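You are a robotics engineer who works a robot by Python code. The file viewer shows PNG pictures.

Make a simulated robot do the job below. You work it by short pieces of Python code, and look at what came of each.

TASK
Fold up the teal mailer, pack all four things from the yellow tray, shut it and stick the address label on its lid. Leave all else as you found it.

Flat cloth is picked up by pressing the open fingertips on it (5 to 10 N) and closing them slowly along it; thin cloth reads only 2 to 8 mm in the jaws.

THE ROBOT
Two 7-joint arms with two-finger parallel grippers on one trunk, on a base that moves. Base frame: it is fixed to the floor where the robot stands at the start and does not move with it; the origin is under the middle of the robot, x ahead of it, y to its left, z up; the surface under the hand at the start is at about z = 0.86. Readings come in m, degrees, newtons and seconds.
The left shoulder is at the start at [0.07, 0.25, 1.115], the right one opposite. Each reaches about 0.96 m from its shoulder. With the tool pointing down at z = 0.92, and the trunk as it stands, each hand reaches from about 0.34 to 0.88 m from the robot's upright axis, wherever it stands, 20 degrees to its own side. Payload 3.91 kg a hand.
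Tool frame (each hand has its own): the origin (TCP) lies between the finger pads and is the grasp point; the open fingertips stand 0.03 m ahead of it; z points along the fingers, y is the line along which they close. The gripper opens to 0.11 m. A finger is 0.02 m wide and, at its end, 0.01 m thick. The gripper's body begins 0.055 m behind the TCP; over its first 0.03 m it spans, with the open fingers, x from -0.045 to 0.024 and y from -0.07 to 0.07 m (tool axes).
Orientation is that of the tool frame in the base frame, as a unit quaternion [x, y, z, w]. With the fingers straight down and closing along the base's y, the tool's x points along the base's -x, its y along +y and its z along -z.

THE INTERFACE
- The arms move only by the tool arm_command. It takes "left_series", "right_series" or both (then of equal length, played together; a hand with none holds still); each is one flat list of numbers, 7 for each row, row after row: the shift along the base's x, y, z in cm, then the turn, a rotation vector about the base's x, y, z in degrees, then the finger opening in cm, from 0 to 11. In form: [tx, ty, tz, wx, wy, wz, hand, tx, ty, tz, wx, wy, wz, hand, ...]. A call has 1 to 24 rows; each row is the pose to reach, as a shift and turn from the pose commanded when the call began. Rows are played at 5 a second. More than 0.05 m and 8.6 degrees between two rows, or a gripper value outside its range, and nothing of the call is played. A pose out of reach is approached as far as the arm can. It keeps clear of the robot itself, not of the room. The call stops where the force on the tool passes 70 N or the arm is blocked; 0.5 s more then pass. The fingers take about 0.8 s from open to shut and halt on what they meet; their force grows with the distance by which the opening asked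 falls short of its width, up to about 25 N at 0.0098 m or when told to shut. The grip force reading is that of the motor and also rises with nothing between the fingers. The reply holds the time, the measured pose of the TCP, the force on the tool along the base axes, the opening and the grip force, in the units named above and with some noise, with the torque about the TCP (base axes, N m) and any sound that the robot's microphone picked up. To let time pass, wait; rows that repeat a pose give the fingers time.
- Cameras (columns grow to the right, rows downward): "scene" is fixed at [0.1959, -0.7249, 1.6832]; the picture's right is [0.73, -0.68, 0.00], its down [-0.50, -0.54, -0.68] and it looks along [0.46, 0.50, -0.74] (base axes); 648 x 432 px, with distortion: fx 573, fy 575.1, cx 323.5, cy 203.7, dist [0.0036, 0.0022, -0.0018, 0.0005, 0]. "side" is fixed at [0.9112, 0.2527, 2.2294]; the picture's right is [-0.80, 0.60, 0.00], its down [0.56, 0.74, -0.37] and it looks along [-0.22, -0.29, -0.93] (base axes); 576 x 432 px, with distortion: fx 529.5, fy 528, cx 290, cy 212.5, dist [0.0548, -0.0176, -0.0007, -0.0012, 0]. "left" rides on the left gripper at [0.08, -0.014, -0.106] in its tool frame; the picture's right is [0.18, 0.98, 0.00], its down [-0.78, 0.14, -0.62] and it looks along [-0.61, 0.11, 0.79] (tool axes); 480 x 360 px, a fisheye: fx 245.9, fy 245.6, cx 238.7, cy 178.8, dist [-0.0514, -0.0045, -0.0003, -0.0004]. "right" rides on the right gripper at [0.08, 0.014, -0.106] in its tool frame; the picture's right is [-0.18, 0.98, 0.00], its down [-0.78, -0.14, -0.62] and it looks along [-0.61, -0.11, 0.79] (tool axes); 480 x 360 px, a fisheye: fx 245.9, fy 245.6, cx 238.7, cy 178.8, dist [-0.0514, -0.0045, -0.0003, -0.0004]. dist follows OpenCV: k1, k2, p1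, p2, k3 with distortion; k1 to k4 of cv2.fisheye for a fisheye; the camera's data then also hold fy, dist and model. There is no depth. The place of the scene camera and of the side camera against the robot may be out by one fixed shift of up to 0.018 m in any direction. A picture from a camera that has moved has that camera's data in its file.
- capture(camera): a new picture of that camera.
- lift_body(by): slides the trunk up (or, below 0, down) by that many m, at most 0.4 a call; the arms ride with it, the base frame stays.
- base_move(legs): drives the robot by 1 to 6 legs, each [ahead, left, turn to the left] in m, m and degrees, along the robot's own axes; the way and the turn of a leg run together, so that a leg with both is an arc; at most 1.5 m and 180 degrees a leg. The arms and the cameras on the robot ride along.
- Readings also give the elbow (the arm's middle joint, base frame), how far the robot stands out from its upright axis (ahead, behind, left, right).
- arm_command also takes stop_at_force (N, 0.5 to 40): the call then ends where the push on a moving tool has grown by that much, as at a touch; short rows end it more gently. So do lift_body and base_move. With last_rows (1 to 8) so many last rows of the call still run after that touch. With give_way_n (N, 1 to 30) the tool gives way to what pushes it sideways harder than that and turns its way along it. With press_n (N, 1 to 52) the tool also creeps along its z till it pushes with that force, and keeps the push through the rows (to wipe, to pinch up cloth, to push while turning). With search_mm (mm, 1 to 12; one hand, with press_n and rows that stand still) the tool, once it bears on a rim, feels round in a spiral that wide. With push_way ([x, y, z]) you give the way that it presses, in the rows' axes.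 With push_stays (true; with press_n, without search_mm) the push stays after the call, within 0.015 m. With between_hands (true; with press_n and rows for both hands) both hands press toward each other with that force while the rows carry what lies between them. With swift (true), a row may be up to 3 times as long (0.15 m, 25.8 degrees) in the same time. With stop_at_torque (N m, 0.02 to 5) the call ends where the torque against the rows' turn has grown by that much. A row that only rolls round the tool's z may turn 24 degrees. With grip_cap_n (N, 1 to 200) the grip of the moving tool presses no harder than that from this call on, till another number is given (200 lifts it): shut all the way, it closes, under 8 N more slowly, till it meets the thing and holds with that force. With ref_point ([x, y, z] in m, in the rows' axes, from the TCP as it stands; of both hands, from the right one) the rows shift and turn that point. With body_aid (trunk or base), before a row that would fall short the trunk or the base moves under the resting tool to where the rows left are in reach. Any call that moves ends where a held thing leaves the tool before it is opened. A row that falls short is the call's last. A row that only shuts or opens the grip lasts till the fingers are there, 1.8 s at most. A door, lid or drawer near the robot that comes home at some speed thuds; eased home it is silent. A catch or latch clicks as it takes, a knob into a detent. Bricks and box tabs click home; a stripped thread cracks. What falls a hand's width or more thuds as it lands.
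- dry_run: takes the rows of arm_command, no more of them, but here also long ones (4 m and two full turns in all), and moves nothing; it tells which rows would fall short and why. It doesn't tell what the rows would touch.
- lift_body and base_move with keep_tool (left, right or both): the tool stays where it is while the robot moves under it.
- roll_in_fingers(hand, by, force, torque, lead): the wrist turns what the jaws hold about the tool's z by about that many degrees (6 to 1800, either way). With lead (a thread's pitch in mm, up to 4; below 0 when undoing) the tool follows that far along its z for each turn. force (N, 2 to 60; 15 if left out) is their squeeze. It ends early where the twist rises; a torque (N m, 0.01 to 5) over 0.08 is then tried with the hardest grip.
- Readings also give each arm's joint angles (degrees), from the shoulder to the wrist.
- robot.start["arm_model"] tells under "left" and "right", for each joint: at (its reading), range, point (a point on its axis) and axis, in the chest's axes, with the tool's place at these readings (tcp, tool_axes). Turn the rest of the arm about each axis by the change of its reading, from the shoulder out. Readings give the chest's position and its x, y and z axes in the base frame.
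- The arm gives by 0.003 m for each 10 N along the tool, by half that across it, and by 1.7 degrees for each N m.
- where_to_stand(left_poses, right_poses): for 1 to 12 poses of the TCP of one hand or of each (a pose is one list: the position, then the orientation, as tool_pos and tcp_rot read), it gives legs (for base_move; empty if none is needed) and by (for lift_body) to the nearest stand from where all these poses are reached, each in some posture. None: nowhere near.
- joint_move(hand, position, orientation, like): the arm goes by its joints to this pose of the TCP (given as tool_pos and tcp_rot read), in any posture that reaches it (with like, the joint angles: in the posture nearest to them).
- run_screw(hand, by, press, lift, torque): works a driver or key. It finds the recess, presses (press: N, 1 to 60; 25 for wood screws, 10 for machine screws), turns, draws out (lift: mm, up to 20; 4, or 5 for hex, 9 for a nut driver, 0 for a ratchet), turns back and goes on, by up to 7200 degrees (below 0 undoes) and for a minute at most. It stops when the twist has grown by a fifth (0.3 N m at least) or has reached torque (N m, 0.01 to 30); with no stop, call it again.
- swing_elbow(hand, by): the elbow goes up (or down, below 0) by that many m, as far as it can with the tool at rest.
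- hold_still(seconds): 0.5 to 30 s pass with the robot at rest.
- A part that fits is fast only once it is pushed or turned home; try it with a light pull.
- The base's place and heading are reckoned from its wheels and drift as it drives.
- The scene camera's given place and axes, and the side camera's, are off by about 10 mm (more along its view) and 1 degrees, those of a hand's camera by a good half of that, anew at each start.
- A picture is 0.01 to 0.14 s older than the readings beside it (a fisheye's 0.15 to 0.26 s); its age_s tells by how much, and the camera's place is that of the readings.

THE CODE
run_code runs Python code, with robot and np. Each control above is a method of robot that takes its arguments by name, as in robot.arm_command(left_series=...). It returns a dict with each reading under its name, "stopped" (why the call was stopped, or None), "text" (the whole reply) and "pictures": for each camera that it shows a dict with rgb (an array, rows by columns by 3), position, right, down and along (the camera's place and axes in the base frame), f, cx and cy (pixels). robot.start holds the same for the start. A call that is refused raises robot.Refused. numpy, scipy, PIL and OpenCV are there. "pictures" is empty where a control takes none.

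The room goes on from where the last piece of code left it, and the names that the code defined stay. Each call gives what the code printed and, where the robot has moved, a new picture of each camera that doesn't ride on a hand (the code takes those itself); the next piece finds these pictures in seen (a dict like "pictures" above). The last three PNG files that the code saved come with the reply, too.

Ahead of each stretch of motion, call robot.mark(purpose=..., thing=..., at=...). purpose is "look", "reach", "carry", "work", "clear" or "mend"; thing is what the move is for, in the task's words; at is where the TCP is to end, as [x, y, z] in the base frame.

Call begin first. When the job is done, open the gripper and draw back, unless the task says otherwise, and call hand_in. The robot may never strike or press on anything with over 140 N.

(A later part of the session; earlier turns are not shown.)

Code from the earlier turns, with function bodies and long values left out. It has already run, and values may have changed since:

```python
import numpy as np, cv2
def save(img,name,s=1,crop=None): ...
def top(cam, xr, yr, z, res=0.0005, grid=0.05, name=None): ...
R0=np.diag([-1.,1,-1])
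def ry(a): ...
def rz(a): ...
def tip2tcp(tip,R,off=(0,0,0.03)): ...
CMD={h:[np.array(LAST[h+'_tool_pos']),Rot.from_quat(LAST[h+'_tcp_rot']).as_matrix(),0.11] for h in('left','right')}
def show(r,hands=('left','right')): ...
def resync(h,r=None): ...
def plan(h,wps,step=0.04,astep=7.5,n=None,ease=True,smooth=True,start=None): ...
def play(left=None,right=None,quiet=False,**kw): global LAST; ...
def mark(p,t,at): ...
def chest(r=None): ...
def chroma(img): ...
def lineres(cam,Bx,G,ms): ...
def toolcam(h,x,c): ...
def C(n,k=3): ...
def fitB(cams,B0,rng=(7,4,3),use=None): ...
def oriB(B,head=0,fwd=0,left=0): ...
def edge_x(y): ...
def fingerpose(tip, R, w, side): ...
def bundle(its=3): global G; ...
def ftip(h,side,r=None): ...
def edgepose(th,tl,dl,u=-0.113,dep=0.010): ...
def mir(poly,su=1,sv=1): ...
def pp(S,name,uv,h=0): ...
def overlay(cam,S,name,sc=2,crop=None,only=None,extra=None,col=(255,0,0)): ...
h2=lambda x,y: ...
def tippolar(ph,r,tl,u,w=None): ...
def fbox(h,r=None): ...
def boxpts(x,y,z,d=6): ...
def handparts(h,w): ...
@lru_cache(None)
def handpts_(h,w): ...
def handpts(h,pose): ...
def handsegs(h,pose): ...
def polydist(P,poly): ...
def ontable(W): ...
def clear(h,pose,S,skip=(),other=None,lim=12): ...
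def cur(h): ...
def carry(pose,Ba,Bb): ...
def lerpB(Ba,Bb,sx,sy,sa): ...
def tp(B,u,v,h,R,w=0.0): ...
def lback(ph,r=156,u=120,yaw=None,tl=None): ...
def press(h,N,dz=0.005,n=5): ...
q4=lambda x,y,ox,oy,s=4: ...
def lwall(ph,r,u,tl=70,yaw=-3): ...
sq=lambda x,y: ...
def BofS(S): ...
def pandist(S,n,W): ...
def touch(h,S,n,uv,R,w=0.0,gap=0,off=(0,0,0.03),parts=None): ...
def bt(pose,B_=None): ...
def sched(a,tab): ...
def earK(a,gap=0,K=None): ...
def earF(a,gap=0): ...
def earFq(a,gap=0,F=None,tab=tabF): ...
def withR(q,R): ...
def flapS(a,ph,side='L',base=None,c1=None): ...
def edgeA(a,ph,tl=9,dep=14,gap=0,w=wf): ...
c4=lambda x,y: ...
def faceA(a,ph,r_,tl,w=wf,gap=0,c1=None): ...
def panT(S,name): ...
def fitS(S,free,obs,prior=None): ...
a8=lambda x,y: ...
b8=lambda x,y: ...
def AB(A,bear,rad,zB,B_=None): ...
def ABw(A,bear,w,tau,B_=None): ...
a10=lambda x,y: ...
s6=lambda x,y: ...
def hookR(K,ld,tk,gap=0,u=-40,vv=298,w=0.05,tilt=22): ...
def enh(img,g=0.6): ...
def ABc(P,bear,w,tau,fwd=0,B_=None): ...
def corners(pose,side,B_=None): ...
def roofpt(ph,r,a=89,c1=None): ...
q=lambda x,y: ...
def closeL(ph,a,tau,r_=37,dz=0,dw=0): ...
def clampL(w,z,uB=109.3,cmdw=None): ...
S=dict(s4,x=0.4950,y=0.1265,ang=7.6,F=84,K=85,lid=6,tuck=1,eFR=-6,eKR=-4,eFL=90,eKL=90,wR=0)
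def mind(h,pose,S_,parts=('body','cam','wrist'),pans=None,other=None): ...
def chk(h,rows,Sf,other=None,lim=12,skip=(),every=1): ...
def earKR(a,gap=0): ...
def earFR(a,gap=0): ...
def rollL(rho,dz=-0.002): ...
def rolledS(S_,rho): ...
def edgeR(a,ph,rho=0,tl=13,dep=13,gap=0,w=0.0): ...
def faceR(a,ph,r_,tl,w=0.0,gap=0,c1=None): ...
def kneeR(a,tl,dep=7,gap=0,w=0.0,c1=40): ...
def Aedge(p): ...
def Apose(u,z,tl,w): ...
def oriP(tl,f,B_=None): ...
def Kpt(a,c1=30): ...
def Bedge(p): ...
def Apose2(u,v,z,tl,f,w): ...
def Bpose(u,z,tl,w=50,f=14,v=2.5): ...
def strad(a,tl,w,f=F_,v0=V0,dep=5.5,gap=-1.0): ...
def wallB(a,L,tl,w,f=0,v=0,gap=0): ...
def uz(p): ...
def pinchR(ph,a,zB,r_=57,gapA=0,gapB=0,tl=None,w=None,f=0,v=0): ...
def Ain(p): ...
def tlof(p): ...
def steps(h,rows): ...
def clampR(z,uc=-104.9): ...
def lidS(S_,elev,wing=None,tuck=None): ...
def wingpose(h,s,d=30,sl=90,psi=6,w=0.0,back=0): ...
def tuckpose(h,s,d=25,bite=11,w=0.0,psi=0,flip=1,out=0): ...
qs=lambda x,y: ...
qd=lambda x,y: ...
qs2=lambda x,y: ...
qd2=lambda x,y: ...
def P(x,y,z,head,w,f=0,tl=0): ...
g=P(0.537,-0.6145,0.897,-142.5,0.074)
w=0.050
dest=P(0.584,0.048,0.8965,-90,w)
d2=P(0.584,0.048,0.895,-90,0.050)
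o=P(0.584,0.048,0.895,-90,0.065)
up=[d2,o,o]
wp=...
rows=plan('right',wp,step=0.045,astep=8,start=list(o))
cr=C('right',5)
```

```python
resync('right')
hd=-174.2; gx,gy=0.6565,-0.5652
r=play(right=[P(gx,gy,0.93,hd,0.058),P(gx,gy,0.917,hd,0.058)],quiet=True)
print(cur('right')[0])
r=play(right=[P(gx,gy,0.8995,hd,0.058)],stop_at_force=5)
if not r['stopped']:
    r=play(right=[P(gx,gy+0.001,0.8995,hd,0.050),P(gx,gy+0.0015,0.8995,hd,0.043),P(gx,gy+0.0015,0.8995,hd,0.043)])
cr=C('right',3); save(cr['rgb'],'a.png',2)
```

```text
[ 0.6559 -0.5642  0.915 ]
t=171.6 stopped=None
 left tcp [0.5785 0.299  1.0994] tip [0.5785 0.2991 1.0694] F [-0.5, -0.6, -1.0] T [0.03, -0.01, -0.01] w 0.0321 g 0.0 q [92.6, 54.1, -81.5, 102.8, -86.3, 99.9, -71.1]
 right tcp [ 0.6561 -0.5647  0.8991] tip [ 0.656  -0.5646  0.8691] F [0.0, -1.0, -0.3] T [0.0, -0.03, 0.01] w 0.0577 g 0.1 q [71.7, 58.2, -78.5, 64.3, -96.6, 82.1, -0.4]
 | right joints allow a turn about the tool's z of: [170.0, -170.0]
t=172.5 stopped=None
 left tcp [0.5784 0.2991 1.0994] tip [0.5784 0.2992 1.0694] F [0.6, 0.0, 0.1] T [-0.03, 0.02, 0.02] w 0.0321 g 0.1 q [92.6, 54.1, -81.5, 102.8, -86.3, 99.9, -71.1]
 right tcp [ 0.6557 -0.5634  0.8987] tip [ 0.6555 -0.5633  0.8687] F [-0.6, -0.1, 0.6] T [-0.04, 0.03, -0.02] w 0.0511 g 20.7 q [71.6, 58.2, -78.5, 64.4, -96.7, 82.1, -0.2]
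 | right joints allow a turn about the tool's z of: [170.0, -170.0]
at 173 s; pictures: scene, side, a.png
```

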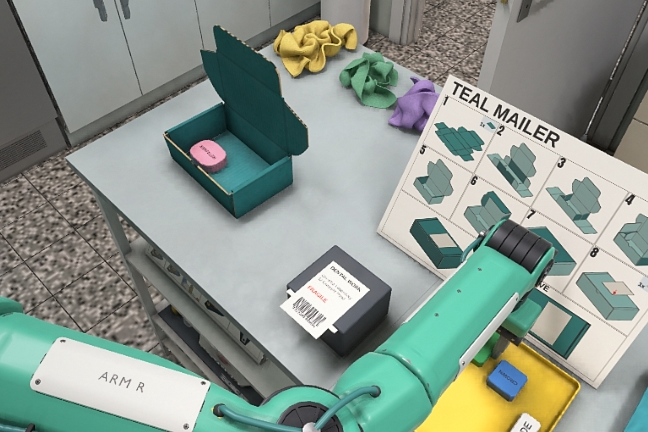

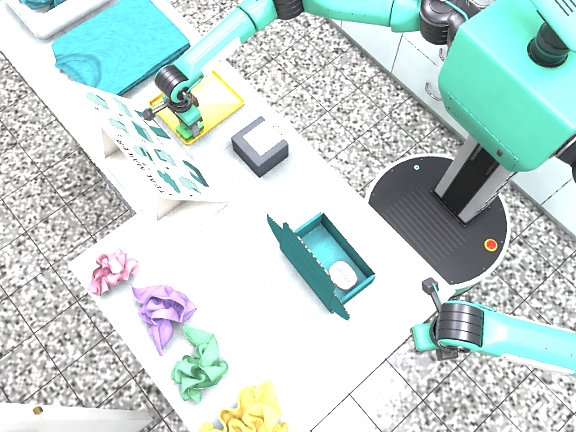

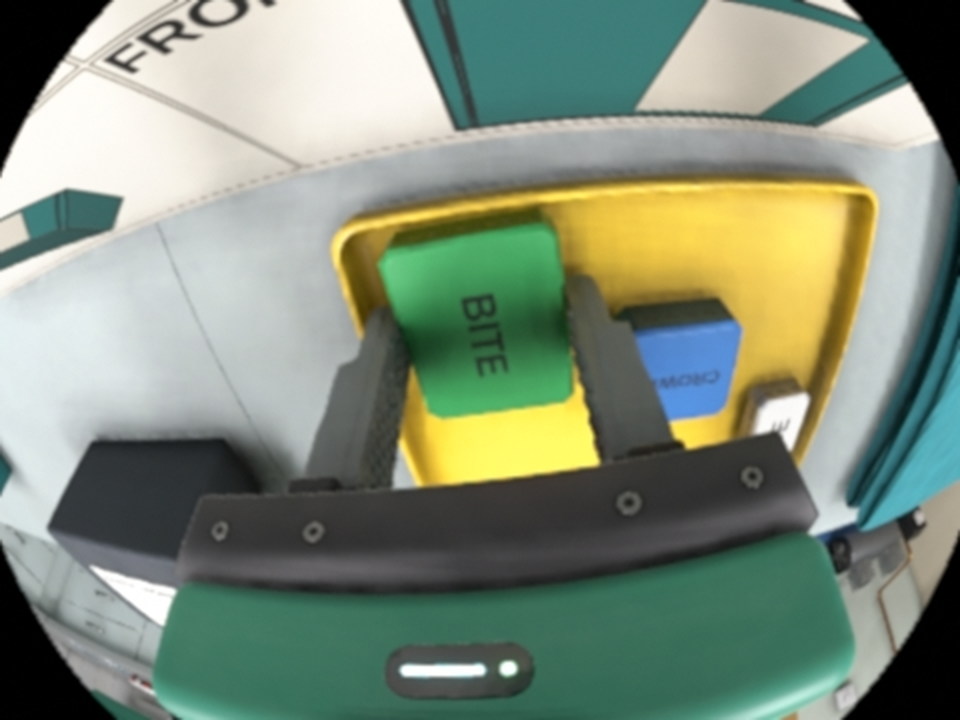

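```python
def PT(x,y,ztip,head,w,f=0):
    R=rz(head)@ry(-f)@R0; return (tip2tcp(np.array([x,y,ztip]),R),R,w)
for f in (8,12,16):
    for (u,v,w_) in((-48,37,0.052),(34,37,0.077)):
        print(f,u,clear('right',PT(0.6+v/1000,u/1000,0.869,0,w_,f),S,lim=16),clear('right',PT(0.6+v/1000-0.02,u/1000,0.95,0,w_,f),S,lim=16))
w=0.043; dest=P(0.581,-0.046,0.8973,-90,w)
wp=[P(0.655,-0.564,0.93,hd,w),P(0.64,-0.53,0.995,-168,w),P(0.59,-0.37,1.025,-138,w),P(0.568,-0.17,1.02,-103,w),P(0.579,-0.055,0.995,-90,w),P(0.581,-0.046,0.95,-90,w),P(0.581,-0.046,0.906,-90,w)]
rows=plan('right',wp,step=0.045,astep=8)
print(len(rows)); chk('right',rows[-8:],S,cur('left'),14)
mark('carry','green BITE box',dest[0])
o=P(0.581,-0.046,0.8973,-90,0.060)
r=play(right=rows+[dest,dest])
cr=C('right',3); save(cr['rgb'],'a.png',2)
```

```text
8 -48 ['tip+/base 4', 'tip+/table 7', 'tip-/base 4', 'tip-/iR 14', 'tip-/table 7', 'fin-/eKR 13', 'fin-/oR 12', 'fin-/sR 5', 'fin-/iR 4', 'body/lid 2', 'body/sR 16', 'wrist/lid 9', 'wrist/tuck 10', 'wrist/wR 10'] []
8 34 ['tip+/base 4', 'tip+/iL 16', 'tip+/table 7', 'fin+/eKL 14', 'fin+/oL 13', 'fin+/sL 7', 'fin+/iL 5', 'tip-/base 4', 'tip-/table 7', 'body/lid 2', 'body/sL 16', 'wrist/lid 9', 'wrist/tuck 10'] []
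12 -48 ['tip+/base 4', 'tip+/table 6', 'tip-/base 4', 'tip-/iR 14', 'tip-/table 6', 'fin-/eKR 13', 'fin-/oR 12', 'fin-/sR 5', 'fin-/iR 3', 'body/lid 8', 'body/oR 16', 'body/sR 13', 'body/iR 16'] []
12 34 ['tip+/base 4', 'tip+/iL 16', 'tip+/table 6', 'fin+/eKL 14', 'fin+/oL 13', 'fin+/sL 7', 'fin+/iL 4', 'tip-/base 4', 'tip-/table 6', 'body/lid 8', 'body/oL 16', 'body/sL 13', 'body/iL 16'] []
16 -48 ['tip+/base 3', 'tip+/table 5', 'tip-/base 3', 'tip-/iR 14', 'tip-/table 5', 'fin-/eKR 13', 'fin-/oR 12', 'fin-/sR 5', 'fin-/iR 2', 'body/lid 15', 'body/oR 12', 'body/sR 10', 'body/iR 12'] []
16 34 ['tip+/base 3', 'tip+/iL 16', 'tip+/table 5', 'fin+/eKL 14', 'fin+/oL 13', 'fin+/sL 7', 'fin+/iL 4', 'tip-/base 3', 'tip-/table 5', 'body/lid 15', 'body/oL 13', 'body/sL 10', 'body/iL 13'] []
17
0 [-243.  -28.  130.] w43 [] [82, 49, -79, 105, -94, 96, -9]  elb [ 0.35 -0.54  1.18]
1 [-199.  -31.  128.] w43 [] [82, 44, -80, 105, -94, 96, -11]  elb [ 0.37 -0.51  1.17]
2 [-156.  -32.  126.] w43 [] [82, 38, -80, 104, -95, 96, -14]  elb [ 0.39 -0.48  1.17]
3 [-112.  -28.  121.] w43 [] [82, 33, -81, 101, -96, 96, -14]  elb [ 0.42 -0.45  1.17]
4 [-70. -23. 111.] w43 [] [82, 27, -82, 98, -97, 95, -17]  elb [ 0.43 -0.41  1.16]
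5 [-48. -19.  78.] w43 [] [80, 24, -84, 95, -99, 93, -19]  elb [ 0.44 -0.39  1.15]
6 [-46. -19.  35.] w43 ['fin-/F 14'] [77, 23, -86, 94, -102, 89, -20]  elb [ 0.44 -0.39  1.13]
7 [-46. -19.  13.] w43 ['tip+/base 13', 'tip-/base 13', 'fin-/F 12'] [75, 23, -87, 93, -104, 88, -20]  elb [ 0.43 -0.39  1.12]
!! off right [ 0.0023  0.0036 -0.0004] 0.3
t=176.4 stopped=None
 left tcp [0.5776 0.302  1.0991] tip [0.5775 0.302  1.0691] F [-0.4, -0.7, -0.1] T [0.02, -0.01, 0.0] w 0.0321 g 0.0 q [92.5, 54.2, -81.5, 102.9, -86.3, 99.8, -71.0]
 right tcp [ 0.5833 -0.0424  0.8969] tip [ 0.5832 -0.0425  0.8669] F [0.7, 0.3, 2.5] T [-0.01, 0.03, -0.04] w 0.0511 g 20.8 q [74.0, 22.3, -86.7, 92.1, -105.0, 87.8, -20.4]
 | right joints allow a turn about the tool's z of: [210.0, -150.0]
at 176 s; pictures: scene, side, a.png
```

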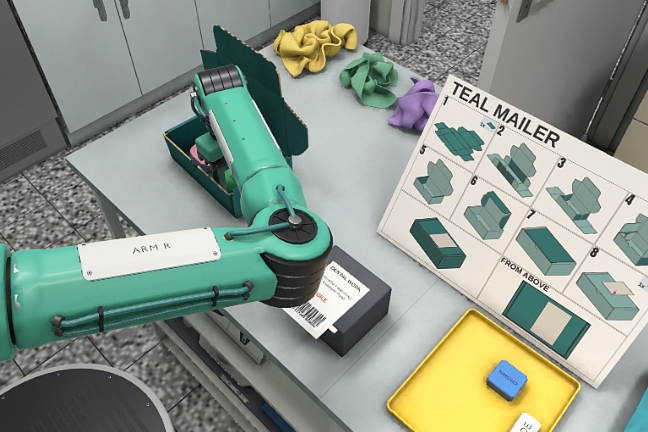

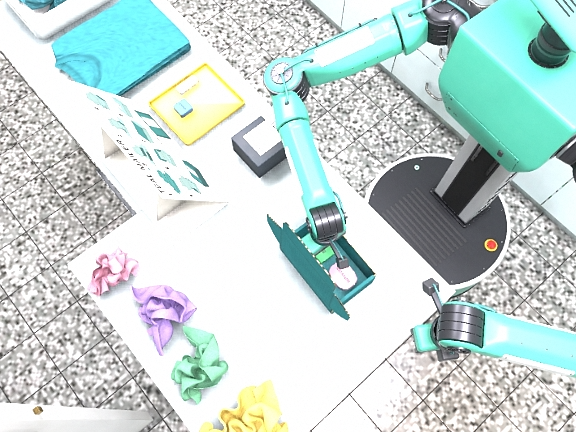

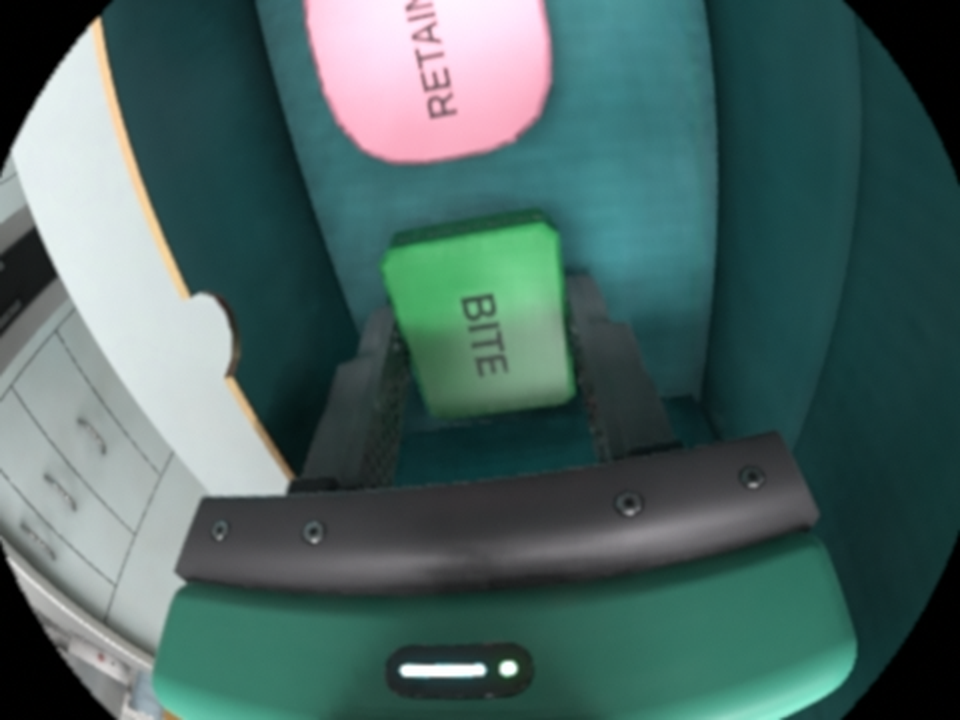

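```python
resync('right'); c=CMD['right']
o=(c[0]+[0,0,0.001],c[1],0.060)
mark('clear','green BITE box',[0.582,-0.044,0.99])
hdC=-86.5
wp=[P(0.582,-0.043,0.95,-90,0.06),P(0.580,-0.06,1.0,-90,0.06),P(0.575,-0.19,1.02,-89,0.06,f=4),P(0.595,-0.42,1.025,-88,0.06,f=11),PT(0.63,-0.60,0.955,hdC,0.06,16),PT(0.6357,-0.6305,0.912,hdC,0.06,16)]
rows=plan('right',wp,step=0.045,astep=8,start=list(o)); print(len(rows))
r=play(right=[o,o]+rows[:3],quiet=True)
mark('reach','blue CROWN box',PT(0.6357,-0.6305,0.87,hdC,0.06,16)[0])
r=play(right=rows[3:])
cr=C('right',5); save(cr['rgb'],'a.png',2)
top(cr,(0.52,0.68),(-0.73,-0.59),0.881,name='b.png',res=0.0002,grid=0.01)
```

```text
17
!! off right [-0.0019 -0.0026  0.0004] 0.4
!! off right [-0.001  -0.0028 -0.001 ] 0.1
t=182.3 stopped=None
 left tcp [0.5786 0.2998 1.099 ] tip [0.5786 0.2999 1.069 ] F [0.5, 0.0, -0.2] T [0.03, 0.01, 0.02] w 0.0321 g 0.0 q [92.6, 54.1, -81.5, 102.7, -86.2, 99.9, -71.1]
 right tcp [ 0.6342 -0.625   0.9398] tip [ 0.6347 -0.6332  0.911 ] F [0.2, 0.2, -0.9] T [-0.02, 0.02, -0.03] w 0.0599 g 0.0 q [79.0, 63.9, -86.7, 71.6, -108.5, 83.6, -83.9]
 | right joints allow a turn about the tool's z of: [260.0, -90.0]
at 182 s; pictures: scene, side, a.png, b.png
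```

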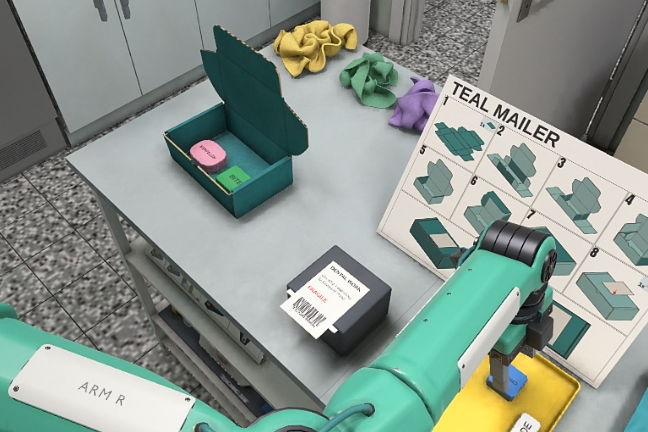

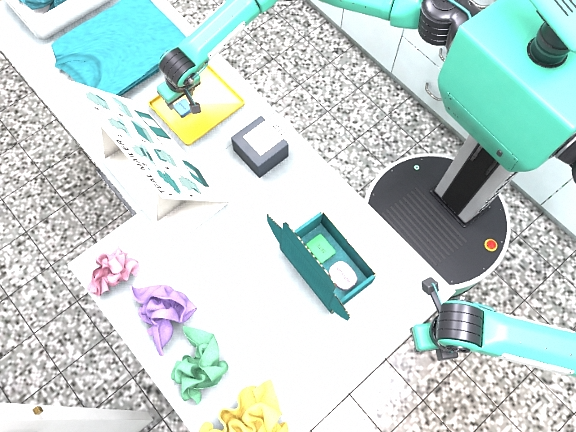

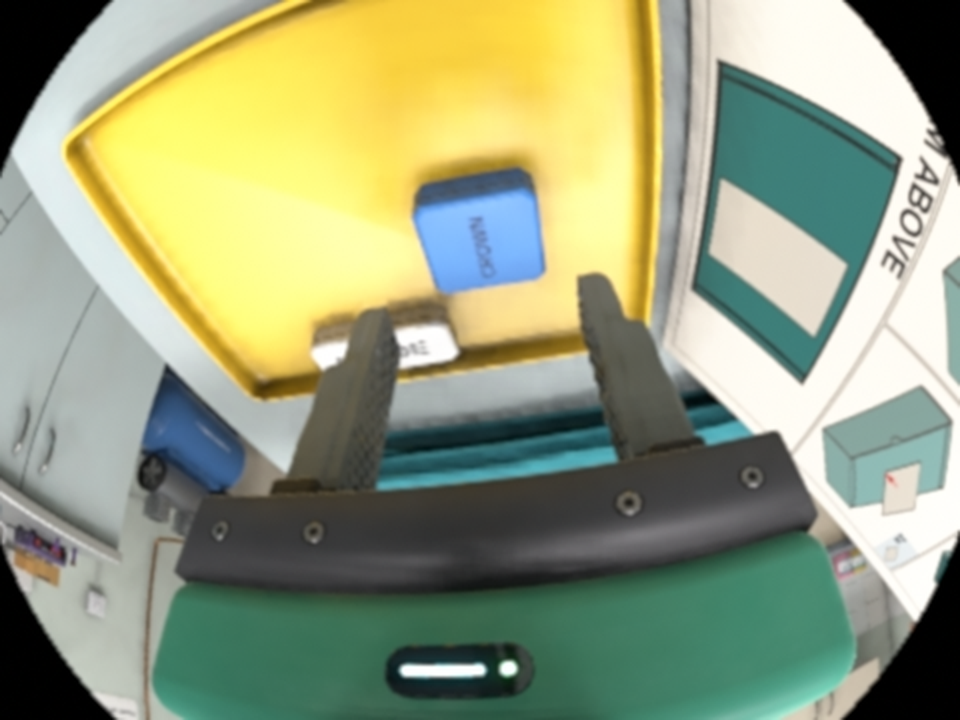

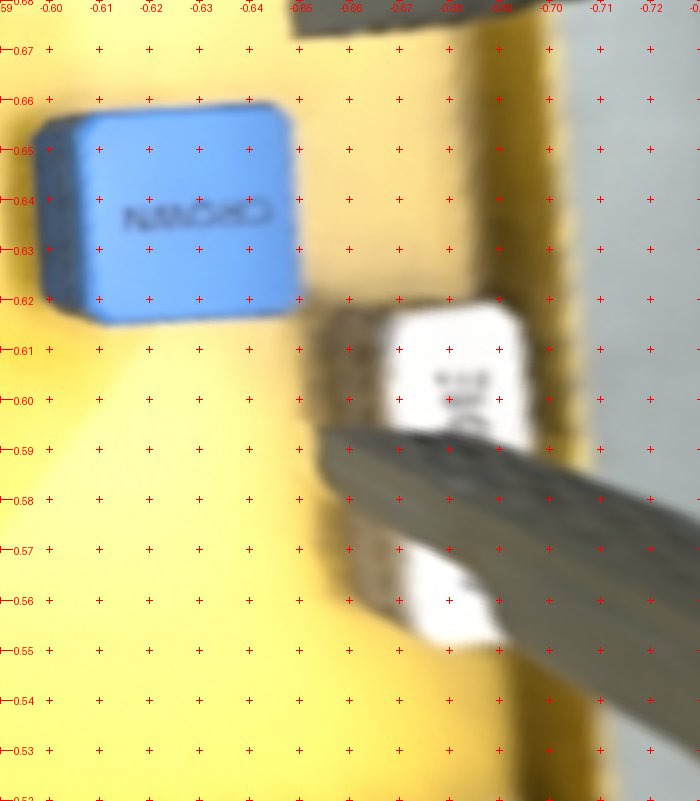

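```python
resync('right')
g=PT(0.6368,-0.630,0.870,hdC,0.056,16)
rows=plan('right',[g],step=0.02)+[(g[0],g[1],0.045),(g[0],g[1],0.036),(g[0],g[1],0.036)]
r=play(right=rows)
zt=(cur('right')[0]+cur('right')[1][:,2]*0.03)[2]
if 0.040<cur('right')[2]<0.048:
    w=0.036; bias=np.array([-0.001,-0.002])
    X,Y=np.array([0.636,-0.045])+bias
    dest=PT(X,Y,zt-0.001,0,w,16)
    wp=[PT(0.636,-0.628,0.91,hdC,w,16),PT(0.625,-0.57,0.97,-78,w,16),PT(0.595,-0.37,0.995,-47,w,16),PT(0.595,-0.17,0.99,-14,w,16),PT(0.617,Y-0.006,0.96,0,w,16),PT(X-0.005,Y,0.915,0,w,16),PT(X,Y,zt+0.008,0,w,16)]
    rows=plan('right',wp,step=0.045,astep=8); print(len(rows)); chk('right',rows[-9:]+[dest],S,cur('left'),14)
```

```text
t=185.3 stopped=None
 left tcp [0.5786 0.2998 1.099 ] tip [0.5786 0.2999 1.069 ] F [1.0, 0.2, -1.0] T [0.02, -0.01, 0.0] w 0.0321 g 0.0 q [92.6, 54.1, -81.5, 102.7, -86.2, 99.9, -71.1]
 right tcp [ 0.6352 -0.6197  0.8984] tip [ 0.6356 -0.628   0.8696] F [-0.8, 0.1, 0.1] T [0.02, 0.01, 0.0] w 0.0433 g 15.1 q [75.4, 62.5, -87.3, 70.0, -109.3, 79.5, -82.6]
 | right joints allow a turn about the tool's z of: [260.0, -90.0]
18
0 [-288.   -5.  131.] w36 [] [86, 53, -86, 110, -108, 92, -89]  elb [ 0.33 -0.56  1.2 ]
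1 [-244.   -5.  130.] w36 [] [86, 48, -86, 111, -108, 91, -92]  elb [ 0.35 -0.54  1.19]
2 [-199.   -5.  128.] w36 [] [86, 44, -87, 111, -108, 90, -95]  elb [ 0.37 -0.51  1.19]
3 [-155.   -4.  126.] w36 [] [86, 39, -87, 109, -109, 90, -97]  elb [ 0.39 -0.48  1.19]
4 [-112.    1.  120.] w36 [] [86, 33, -87, 107, -109, 89, -98]  elb [ 0.42 -0.45  1.19]
5 [-70.   9. 109.] w36 [] [85, 28, -88, 103, -110, 87, -101]  elb [ 0.43 -0.42  1.18]
6 [-49.  24.  78.] w36 [] [83, 24, -90, 98, -112, 84, -105]  elb [ 0.44 -0.4   1.17]
7 [-47.  33.  36.] w36 [] [80, 23, -92, 95, -115, 80, -106]  elb [ 0.44 -0.39  1.15]
8 [-47.  35.  14.] w36 ['tip+/base 12', 'tip+/table 14', 'tip-/base 12', 'tip-/table 14', 'fin-/iR 14'] [78, 23, -93, 93, -117, 79, -106]  elb [ 0.44 -0.39  1.14]
9 [-47.  35.   5.] w36 ['tip+/base 3', 'tip+/table 5', 'tip-/base 3', 'tip-/table 5', 'fin-/iR 11', 'body/oR 12', 'body/sR 9', 'body/iR 12'] [78, 23, -93, 93, -117, 78, -106]  elb [ 0.44 -0.39  1.13]
at 185 s; pictures: scene, side
```

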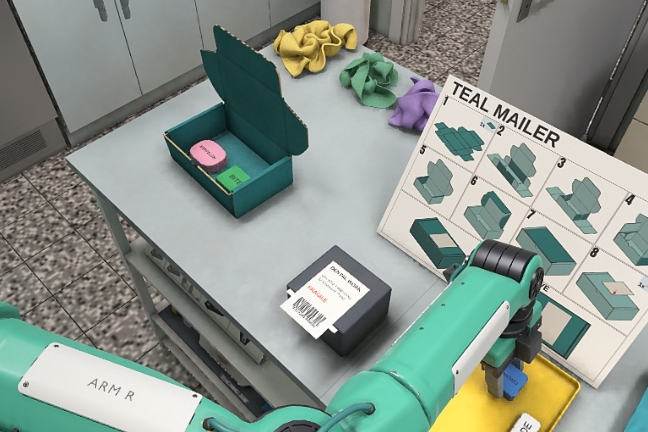

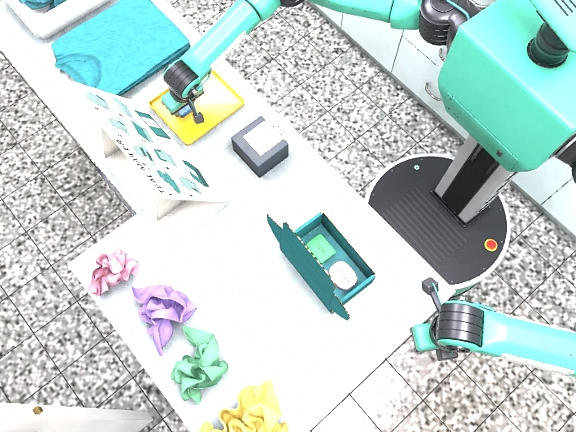

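```python
mark('carry','blue CROWN box',dest[0])
r=play(right=rows+[dest,dest])
cr=C('right',3); save(cr['rgb'],'a.png',2)
if not r['stopped'] and abs(r['right_force'][2])<8:
    o=(dest[0],dest[1],0.052); hdS=-85.7
    wp=[PT(X-0.006,Y,0.915,0,0.052,16),PT(0.612,Y-0.01,0.962,-1,0.054,16),PT(0.585,-0.18,0.99,-16,0.065,16),PT(0.57,-0.42,0.995,-52,0.08,16),PT(0.578,-0.64,0.965,-81,0.086,16),PT(0.583,-0.690,0.910,hdS,0.086,16)]
    rows=plan('right',wp,step=0.045,astep=8,start=list(o))
    mark('clear','blue CROWN box',rows[2][0]); r=play(right=[o,o]+rows[:3],quiet=True)
    mark('reach','white SHADE box',PT(0.583,-0.690,0.869,hdS,0.08,16)[0]); r=play(right=rows[3:])
    cr=C('right',5); save(cr['rgb'],'b.png',2)
    top(cr,(0.52,0.65),(-0.74,-0.63),0.877,name='c.png',res=0.0002,grid=0.01)
```

```text
t=190.4 stopped=None
 left tcp [0.5771 0.3012 1.1002] tip [0.577  0.3012 1.0702] F [0.3, -0.4, 1.1] T [-0.02, 0.01, 0.01] w 0.0321 g 0.1 q [92.9, 54.1, -81.4, 102.7, -86.0, 100.2, -71.0]
 right tcp [ 0.6245 -0.0467  0.8988] tip [ 0.6328 -0.0466  0.87  ] F [-0.3, -0.1, -0.5] T [-0.03, -0.04, -0.01] w 0.0433 g 14.5 q [77.8, 23.5, -92.6, 94.6, -117.5, 78.6, -105.6]
 | right joints allow a turn about the tool's z of: [310.0, -70.0]
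t=196.4 stopped=None
 left tcp [0.5793 0.3001 1.0991] tip [0.5793 0.3002 1.0691] F [-0.4, 0.2, 0.4] T [0.0, 0.05, 0.01] w 0.0321 g 0.0 q [92.5, 54.1, -81.6, 102.7, -86.3, 99.9, -71.1]
 right tcp [ 0.5836 -0.6794  0.9393] tip [ 0.5842 -0.6877  0.9105] F [-0.2, 0.3, 0.3] T [-0.01, 0.0, -0.01] w 0.0860 g 0.1 q [76.6, 72.0, -85.2, 74.9, -108.1, 81.0, -89.0]
 | right joints allow a turn about the tool's z of: [260.0, -80.0]
at 196 s; pictures: scene, side, a.png, b.png, c.png
```

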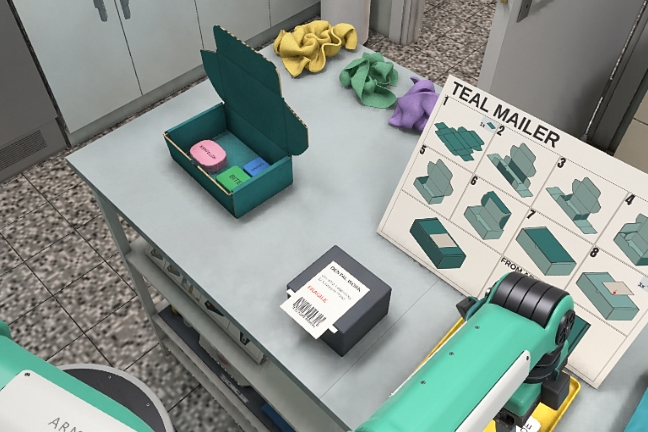

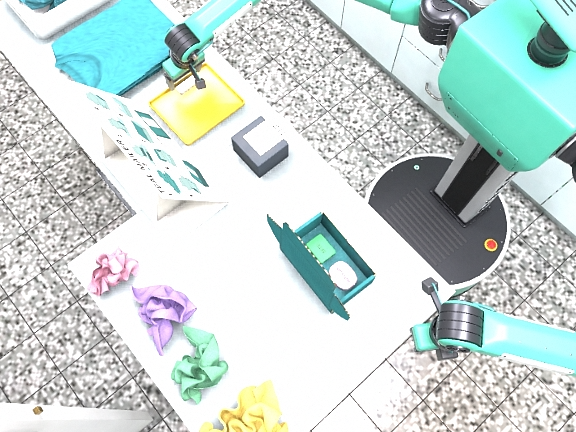

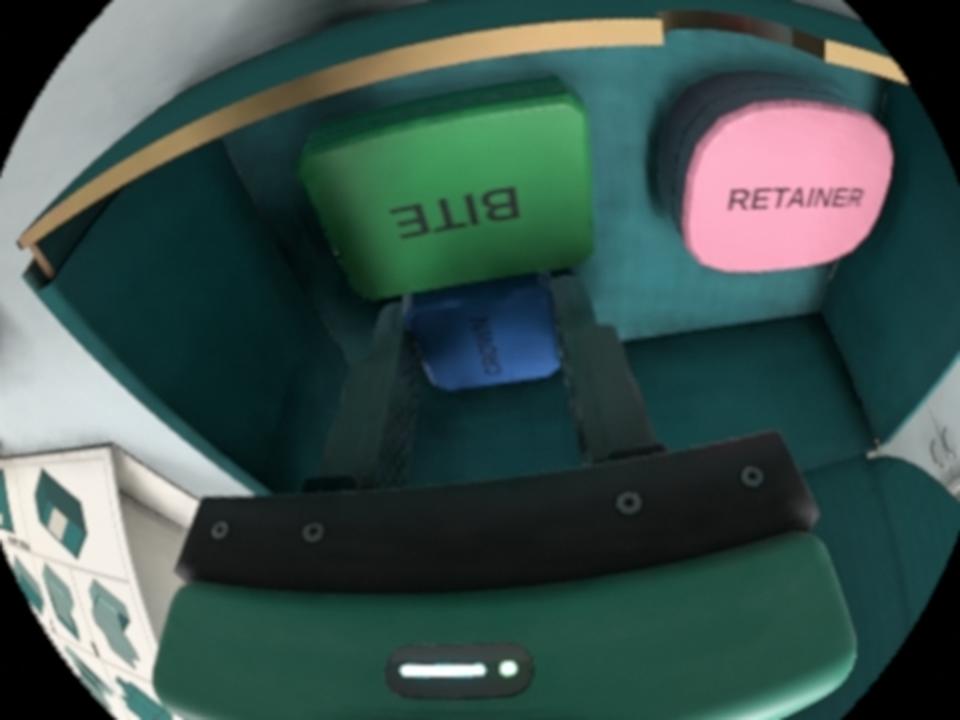

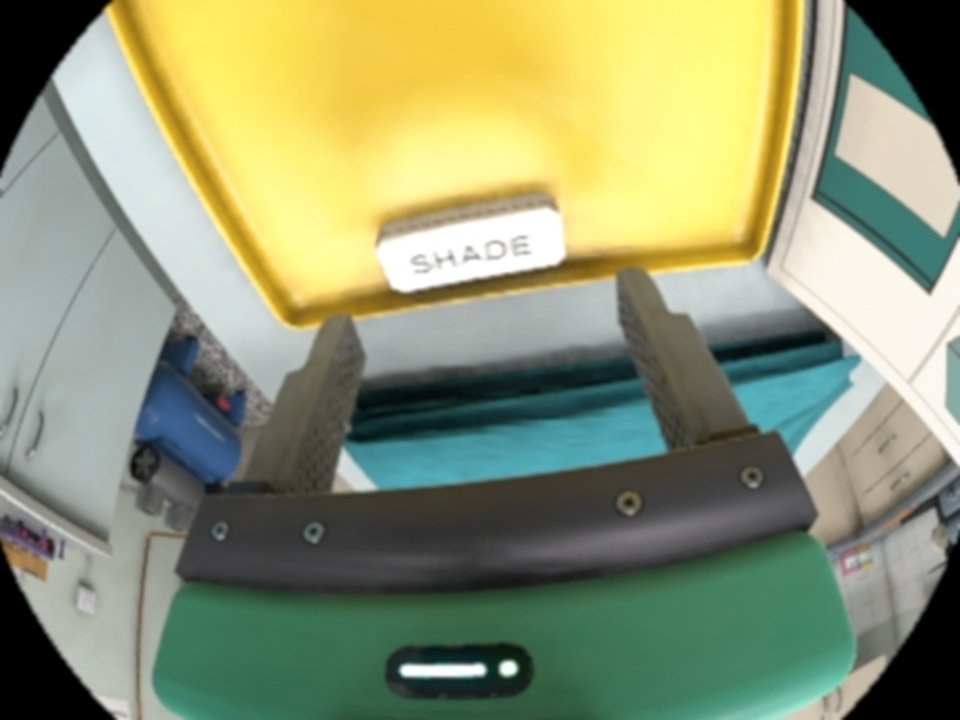

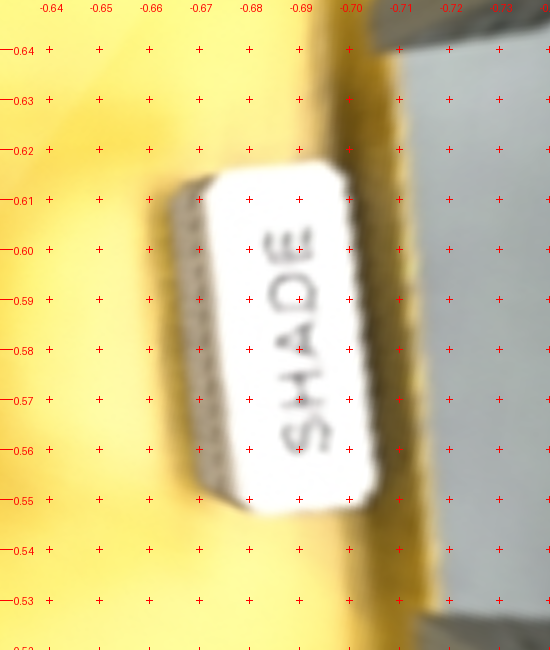

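```python
resync('right'); hdS=-84.5
g=PT(0.5833,-0.6895,0.8692,hdS,0.082,16)
rows=plan('right',[g],step=0.02)+[(g[0],g[1],0.071),(g[0],g[1],0.0625),(g[0],g[1],0.0625)]
r=play(right=rows)
zt=(cur('right')[0]+cur('right')[1][:,2]*0.03)[2]
if 0.065<cur('right')[2]<0.074:
    w=0.0625; X,Y=0.638,0.032
    dest=PT(X,Y,zt-0.0015,0,w,16)
    wp=[PT(0.583,-0.687,0.91,hdS,w,16),PT(0.578,-0.62,0.97,-78,w,16),PT(0.57,-0.38,0.995,-48,w,16),PT(0.585,-0.12,0.99,-14,w,16),PT(0.617,Y-0.008,0.96,0,w,16),PT(X-0.005,Y,0.915,0,w,16),PT(X,Y,zt+0.008,0,w,16)]
    rows=plan('right',wp,step=0.045,astep=8); print(len(rows)); chk('right',rows[-6:]+[dest],S,cur('left'),14)
    mark('carry','white SHADE box',dest[0])
    r=play(right=rows+[dest,dest])
    cr=C('right',3); save(enh(cr['rgb'],0.7),'a.png',2)
```

```text
t=199.4 stopped=None
 left tcp [0.5793 0.2999 1.0992] tip [0.5793 0.3    1.0692] F [-0.6, -0.5, 0.2] T [-0.02, 0.01, -0.03] w 0.0321 g 0.1 q [92.9, 54.0, -81.4, 102.6, -86.0, 100.2, -71.1]
 right tcp [ 0.5806 -0.6823  0.8986] tip [ 0.5814 -0.6905  0.8698] F [-0.3, -0.3, 0.0] T [-0.02, 0.0, 0.0] w 0.0694 g 15.3 q [76.5, 71.4, -90.8, 73.6, -106.9, 75.2, -88.9]
 | right joints allow a turn about the tool's z of: [260.0, -80.0]
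21
0 [-78. -10. 124.] w62 [] [89, 29, -91, 106, -107, 89, -92]  elb [ 0.43 -0.42  1.2 ]
1 [-35.  -2. 118.] w62 [] [89, 23, -91, 102, -107, 88, -94]  elb [ 0.45 -0.39  1.2 ]
2 [  7.   8. 108.] w62 [] [88, 17, -91, 96, -108, 86, -97]  elb [ 0.46 -0.35  1.2 ]
3 [29. 25. 78.] w62 [] [86, 14, -93, 91, -110, 83, -101]  elb [ 0.46 -0.33  1.18]
4 [32. 36. 36.] w62 [] [83, 13, -95, 87, -113, 79, -103]  elb [ 0.46 -0.32  1.16]
5 [32. 38. 15.] w62 ['tip+/base 12', 'tip-/base 12'] [81, 12, -96, 86, -114, 78, -103]  elb [ 0.46 -0.31  1.15]
6 [32. 38.  5.] w62 ['tip+/base 2', 'tip+/table 5', 'fin+/iL 13', 'tip-/base 2', 'tip-/table 5', 'body/oL 13', 'body/sL 9', 'body/iL 12'] [80, 12, -96, 85, -115, 77, -103]  elb [ 0.46 -0.31  1.14]
t=204.5 stopped=None
 left tcp [0.5781 0.3018 1.0987] tip [0.578  0.3018 1.0687] F [0.0, 0.6, 0.7] T [0.01, -0.03, -0.01] w 0.0321 g 0.0 q [93.2, 54.0, -81.3, 102.6, -85.8, 100.5, -71.0]
 right tcp [0.6282 0.0345 0.8972] tip [0.6365 0.0345 0.8684] F [0.6, 0.2, 3.0] T [-0.04, -0.02, 0.04] w 0.0694 g 15.3 q [79.0, 12.5, -93.8, 86.6, -116.4, 79.2, -102.4]
 | right joints allow a turn about the tool's z of: [300.0, -70.0]
at 204 s; pictures: scene, side, a.png
```

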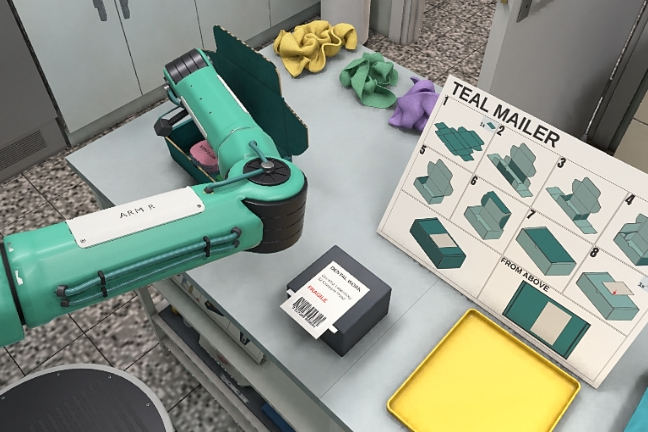

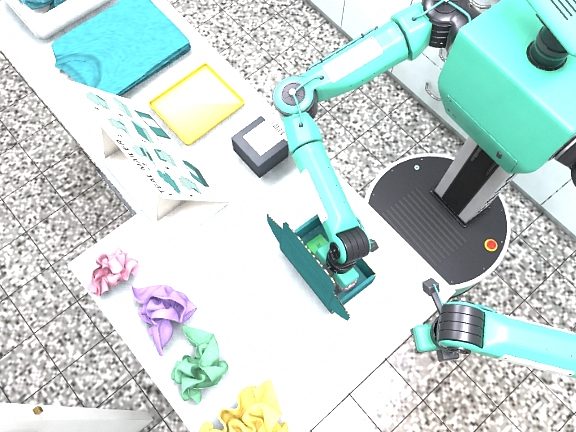

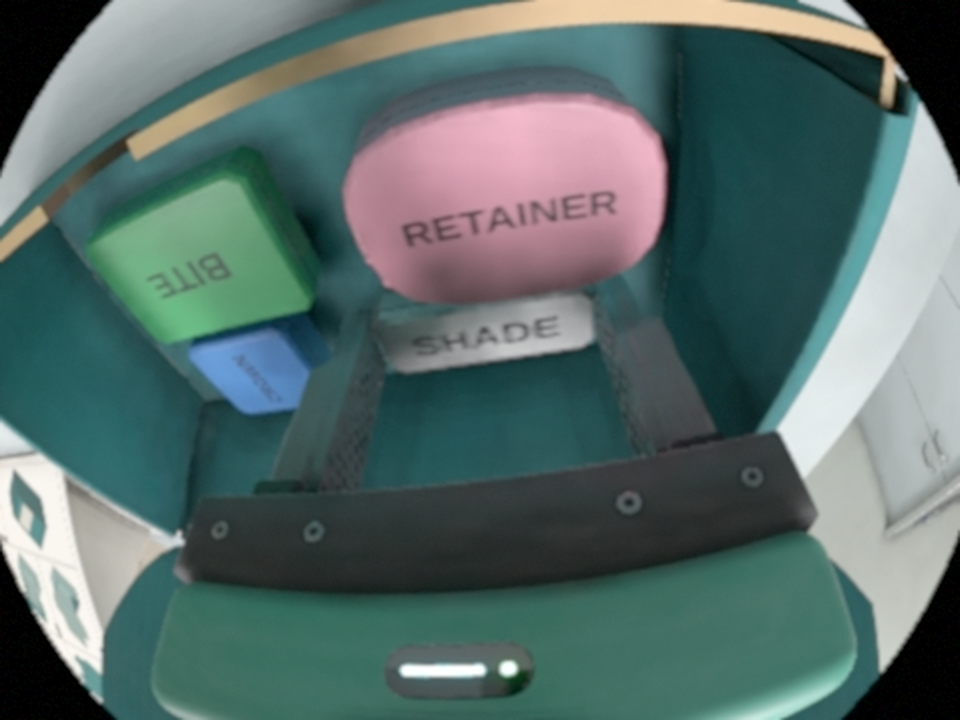

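```python
cs=C('scene',4); cd=C('side',4); cl=C('left',4)
s0=dict(S,lid=5,wL=1,wR=1,tuck=0)
PSI=8
hov={h:wingpose(h,s0,psi=PSI,w=0.034,back=48) for h in('left','right')}
o=(dest[0],dest[1],0.078)
wr=[PT(X-0.006,Y,0.915,0,0.078,16),PT(0.612,Y-0.015,0.965,-4,0.076,15),PT(0.600,-0.05,1.02,-30,0.06,8),PT(0.622,-0.125,1.068,-66,0.042,0),hov['right']]
Rr=plan('right',wr,step=0.04,astep=8,start=list(o))
resync('left')
Lr=plan('left',[P(0.63,0.22,1.105,76,0.034),hov['left']],n=len(Rr)-4); Lr=[CMD['left']]*4+Lr; Lr=[(p[0].copy(),p[1].copy(),p[2]) for p in Lr]
print(len(Rr),len(Lr))
for i,(a,b) in enumerate(zip(Lr,Rr)): print(i,bt(a),bt(b),clear('left',a,s0,lim=15),clear('right',b,s0,other=a,lim=15))
```

```text
15 15
0 [302. -22. 206.] [32. 36. 25.] [] ['fin+/sL 13', 'fin+/iL 10']
1 [302. -22. 206.] [31. 29. 63.] [] []
2 [302. -22. 206.] [19. 13. 98.] [] []
3 [302. -22. 206.] [  2.   7. 121.] [] []
4 [294. -17. 207.] [-19.   4. 137.] [] []
5 [279.  -6. 209.] [-40.   1. 150.] [] []
6 [263.   5. 210.] [-59.  -0. 163.] [] []
7 [247.  14. 211.] [-78.   2. 177.] [] ['body/tuck 10']
8 [231.  24. 212.] [-97.   7. 190.] [] []
9 [214.  33. 212.] [-113.   13.  200.] [] []
10 [196.  42. 211.] [-124.   21.  205.] [] []
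11 [179.  50. 210.] [-129.   30.  205.] [] []
12 [161.  58. 209.] [-132.   44.  205.] [] []
13 [142.  66. 207.] [-134.   60.  206.] [] []
14 [133.  69. 206.] [-133.   69.  206.] [] []
at 204 s; pictures: none, as the robot has not moved
```

```python
wr=[PT(X-0.006,Y,0.915,0,0.078,16),PT(0.608,Y-0.015,0.965,-4,0.076,15),PT(0.588,-0.06,1.02,-30,0.06,9),PT(0.615,-0.13,1.068,-66,0.042,1),hov['right']]
Rr=plan('right',wr,step=0.04,astep=8,start=list(o))
L0_=(CMD['left'][0].copy(),CMD['left'][1].copy(),CMD['left'][2])
Lr=[L0_]*4+plan('left',[P(0.63,0.22,1.105,76,0.034),hov['left']],n=len(Rr)-4)
print([clear('right',b,s0,other=a,lim=15) for a,b in zip(Lr,Rr)])
mark('clear','white SHADE box',Rr[2][0]); r=play(right=[o,o]+Rr[:4],quiet=True)
mark('reach','wings of the teal mailer lid',wingpose('right',s0,psi=PSI)[0]); r=play(right=Rr[4:],left=Lr[4:])
r=robot.lift_body(by=-0.16,keep_tool='both'); LAST=r; show(r); print(chest()[0])
resync('left'); resync('right')
cs=C('scene',4); cd=C('side',4); cl=C('left',4); cr=C('right',4)
overlay(dict(cl,rgb=enh(cl['rgb'],0.7)),s0,'a.png',2,only=['wL','lid','tuck','F','oL','sL']); overlay(dict(cr,rgb=enh(cr['rgb'],0.7)),s0,'b.png',2,only=['wR','lid','tuck','F','oR','sR'])
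overlay(cs,s0,'c.png',5,(140,10,330,230),only=['wL','wR','lid','tuck','F','base'])
```

```text
[['fin+/sL 13', 'fin+/iL 10'], [], [], [], [], [], [], [], [], [], [], [], [], [], []]
!! off right [-0.0034 -0.0024 -0.0002] 0.1
t=210.6 stopped=None
 left tcp [0.6696 0.1365 1.1011] tip [0.6703 0.1325 1.0714] F [0.2, 0.1, 0.1] T [0.01, 0.01, -0.01] w 0.0341 g 0.0 q [92.4, 30.8, -80.3, 83.1, -85.6, 94.0, -36.2]
 right tcp [ 0.6652 -0.1399  1.0986] tip [ 0.6658 -0.1357  1.0689] F [0.5, -0.2, 0.2] T [-0.01, -0.02, 0.0] w 0.0344 g 0.1 q [89.7, 31.3, -76.5, 84.3, -87.9, 95.9, -35.7]
 | left joints allow a turn about the tool's z of: [130.0, -210.0]
 | right joints allow a turn about the tool's z of: [210.0, -130.0]
t=213.7 stopped=None
 left tcp [0.6706 0.1351 1.1024] tip [0.6713 0.1311 1.0727] F [0.1, -0.4, -0.3] T [0.0, 0.0, 0.02] w 0.0341 g 0.1 q [105.1, 25.8, -76.3, 72.2, -78.5, 106.3, -38.3]
 right tcp [ 0.6665 -0.1397  1.0994] tip [ 0.6671 -0.1356  1.0697] F [0.9, -0.1, -0.3] T [0.06, 0.01, -0.03] w 0.0344 g 0.0 q [102.5, 26.2, -72.2, 73.5, -80.9, 108.3, -37.3]
[6.3000e-03 2.0000e-04 1.0457e+00]
at 214 s; pictures: scene, side, a.png, b.png, c.png
```

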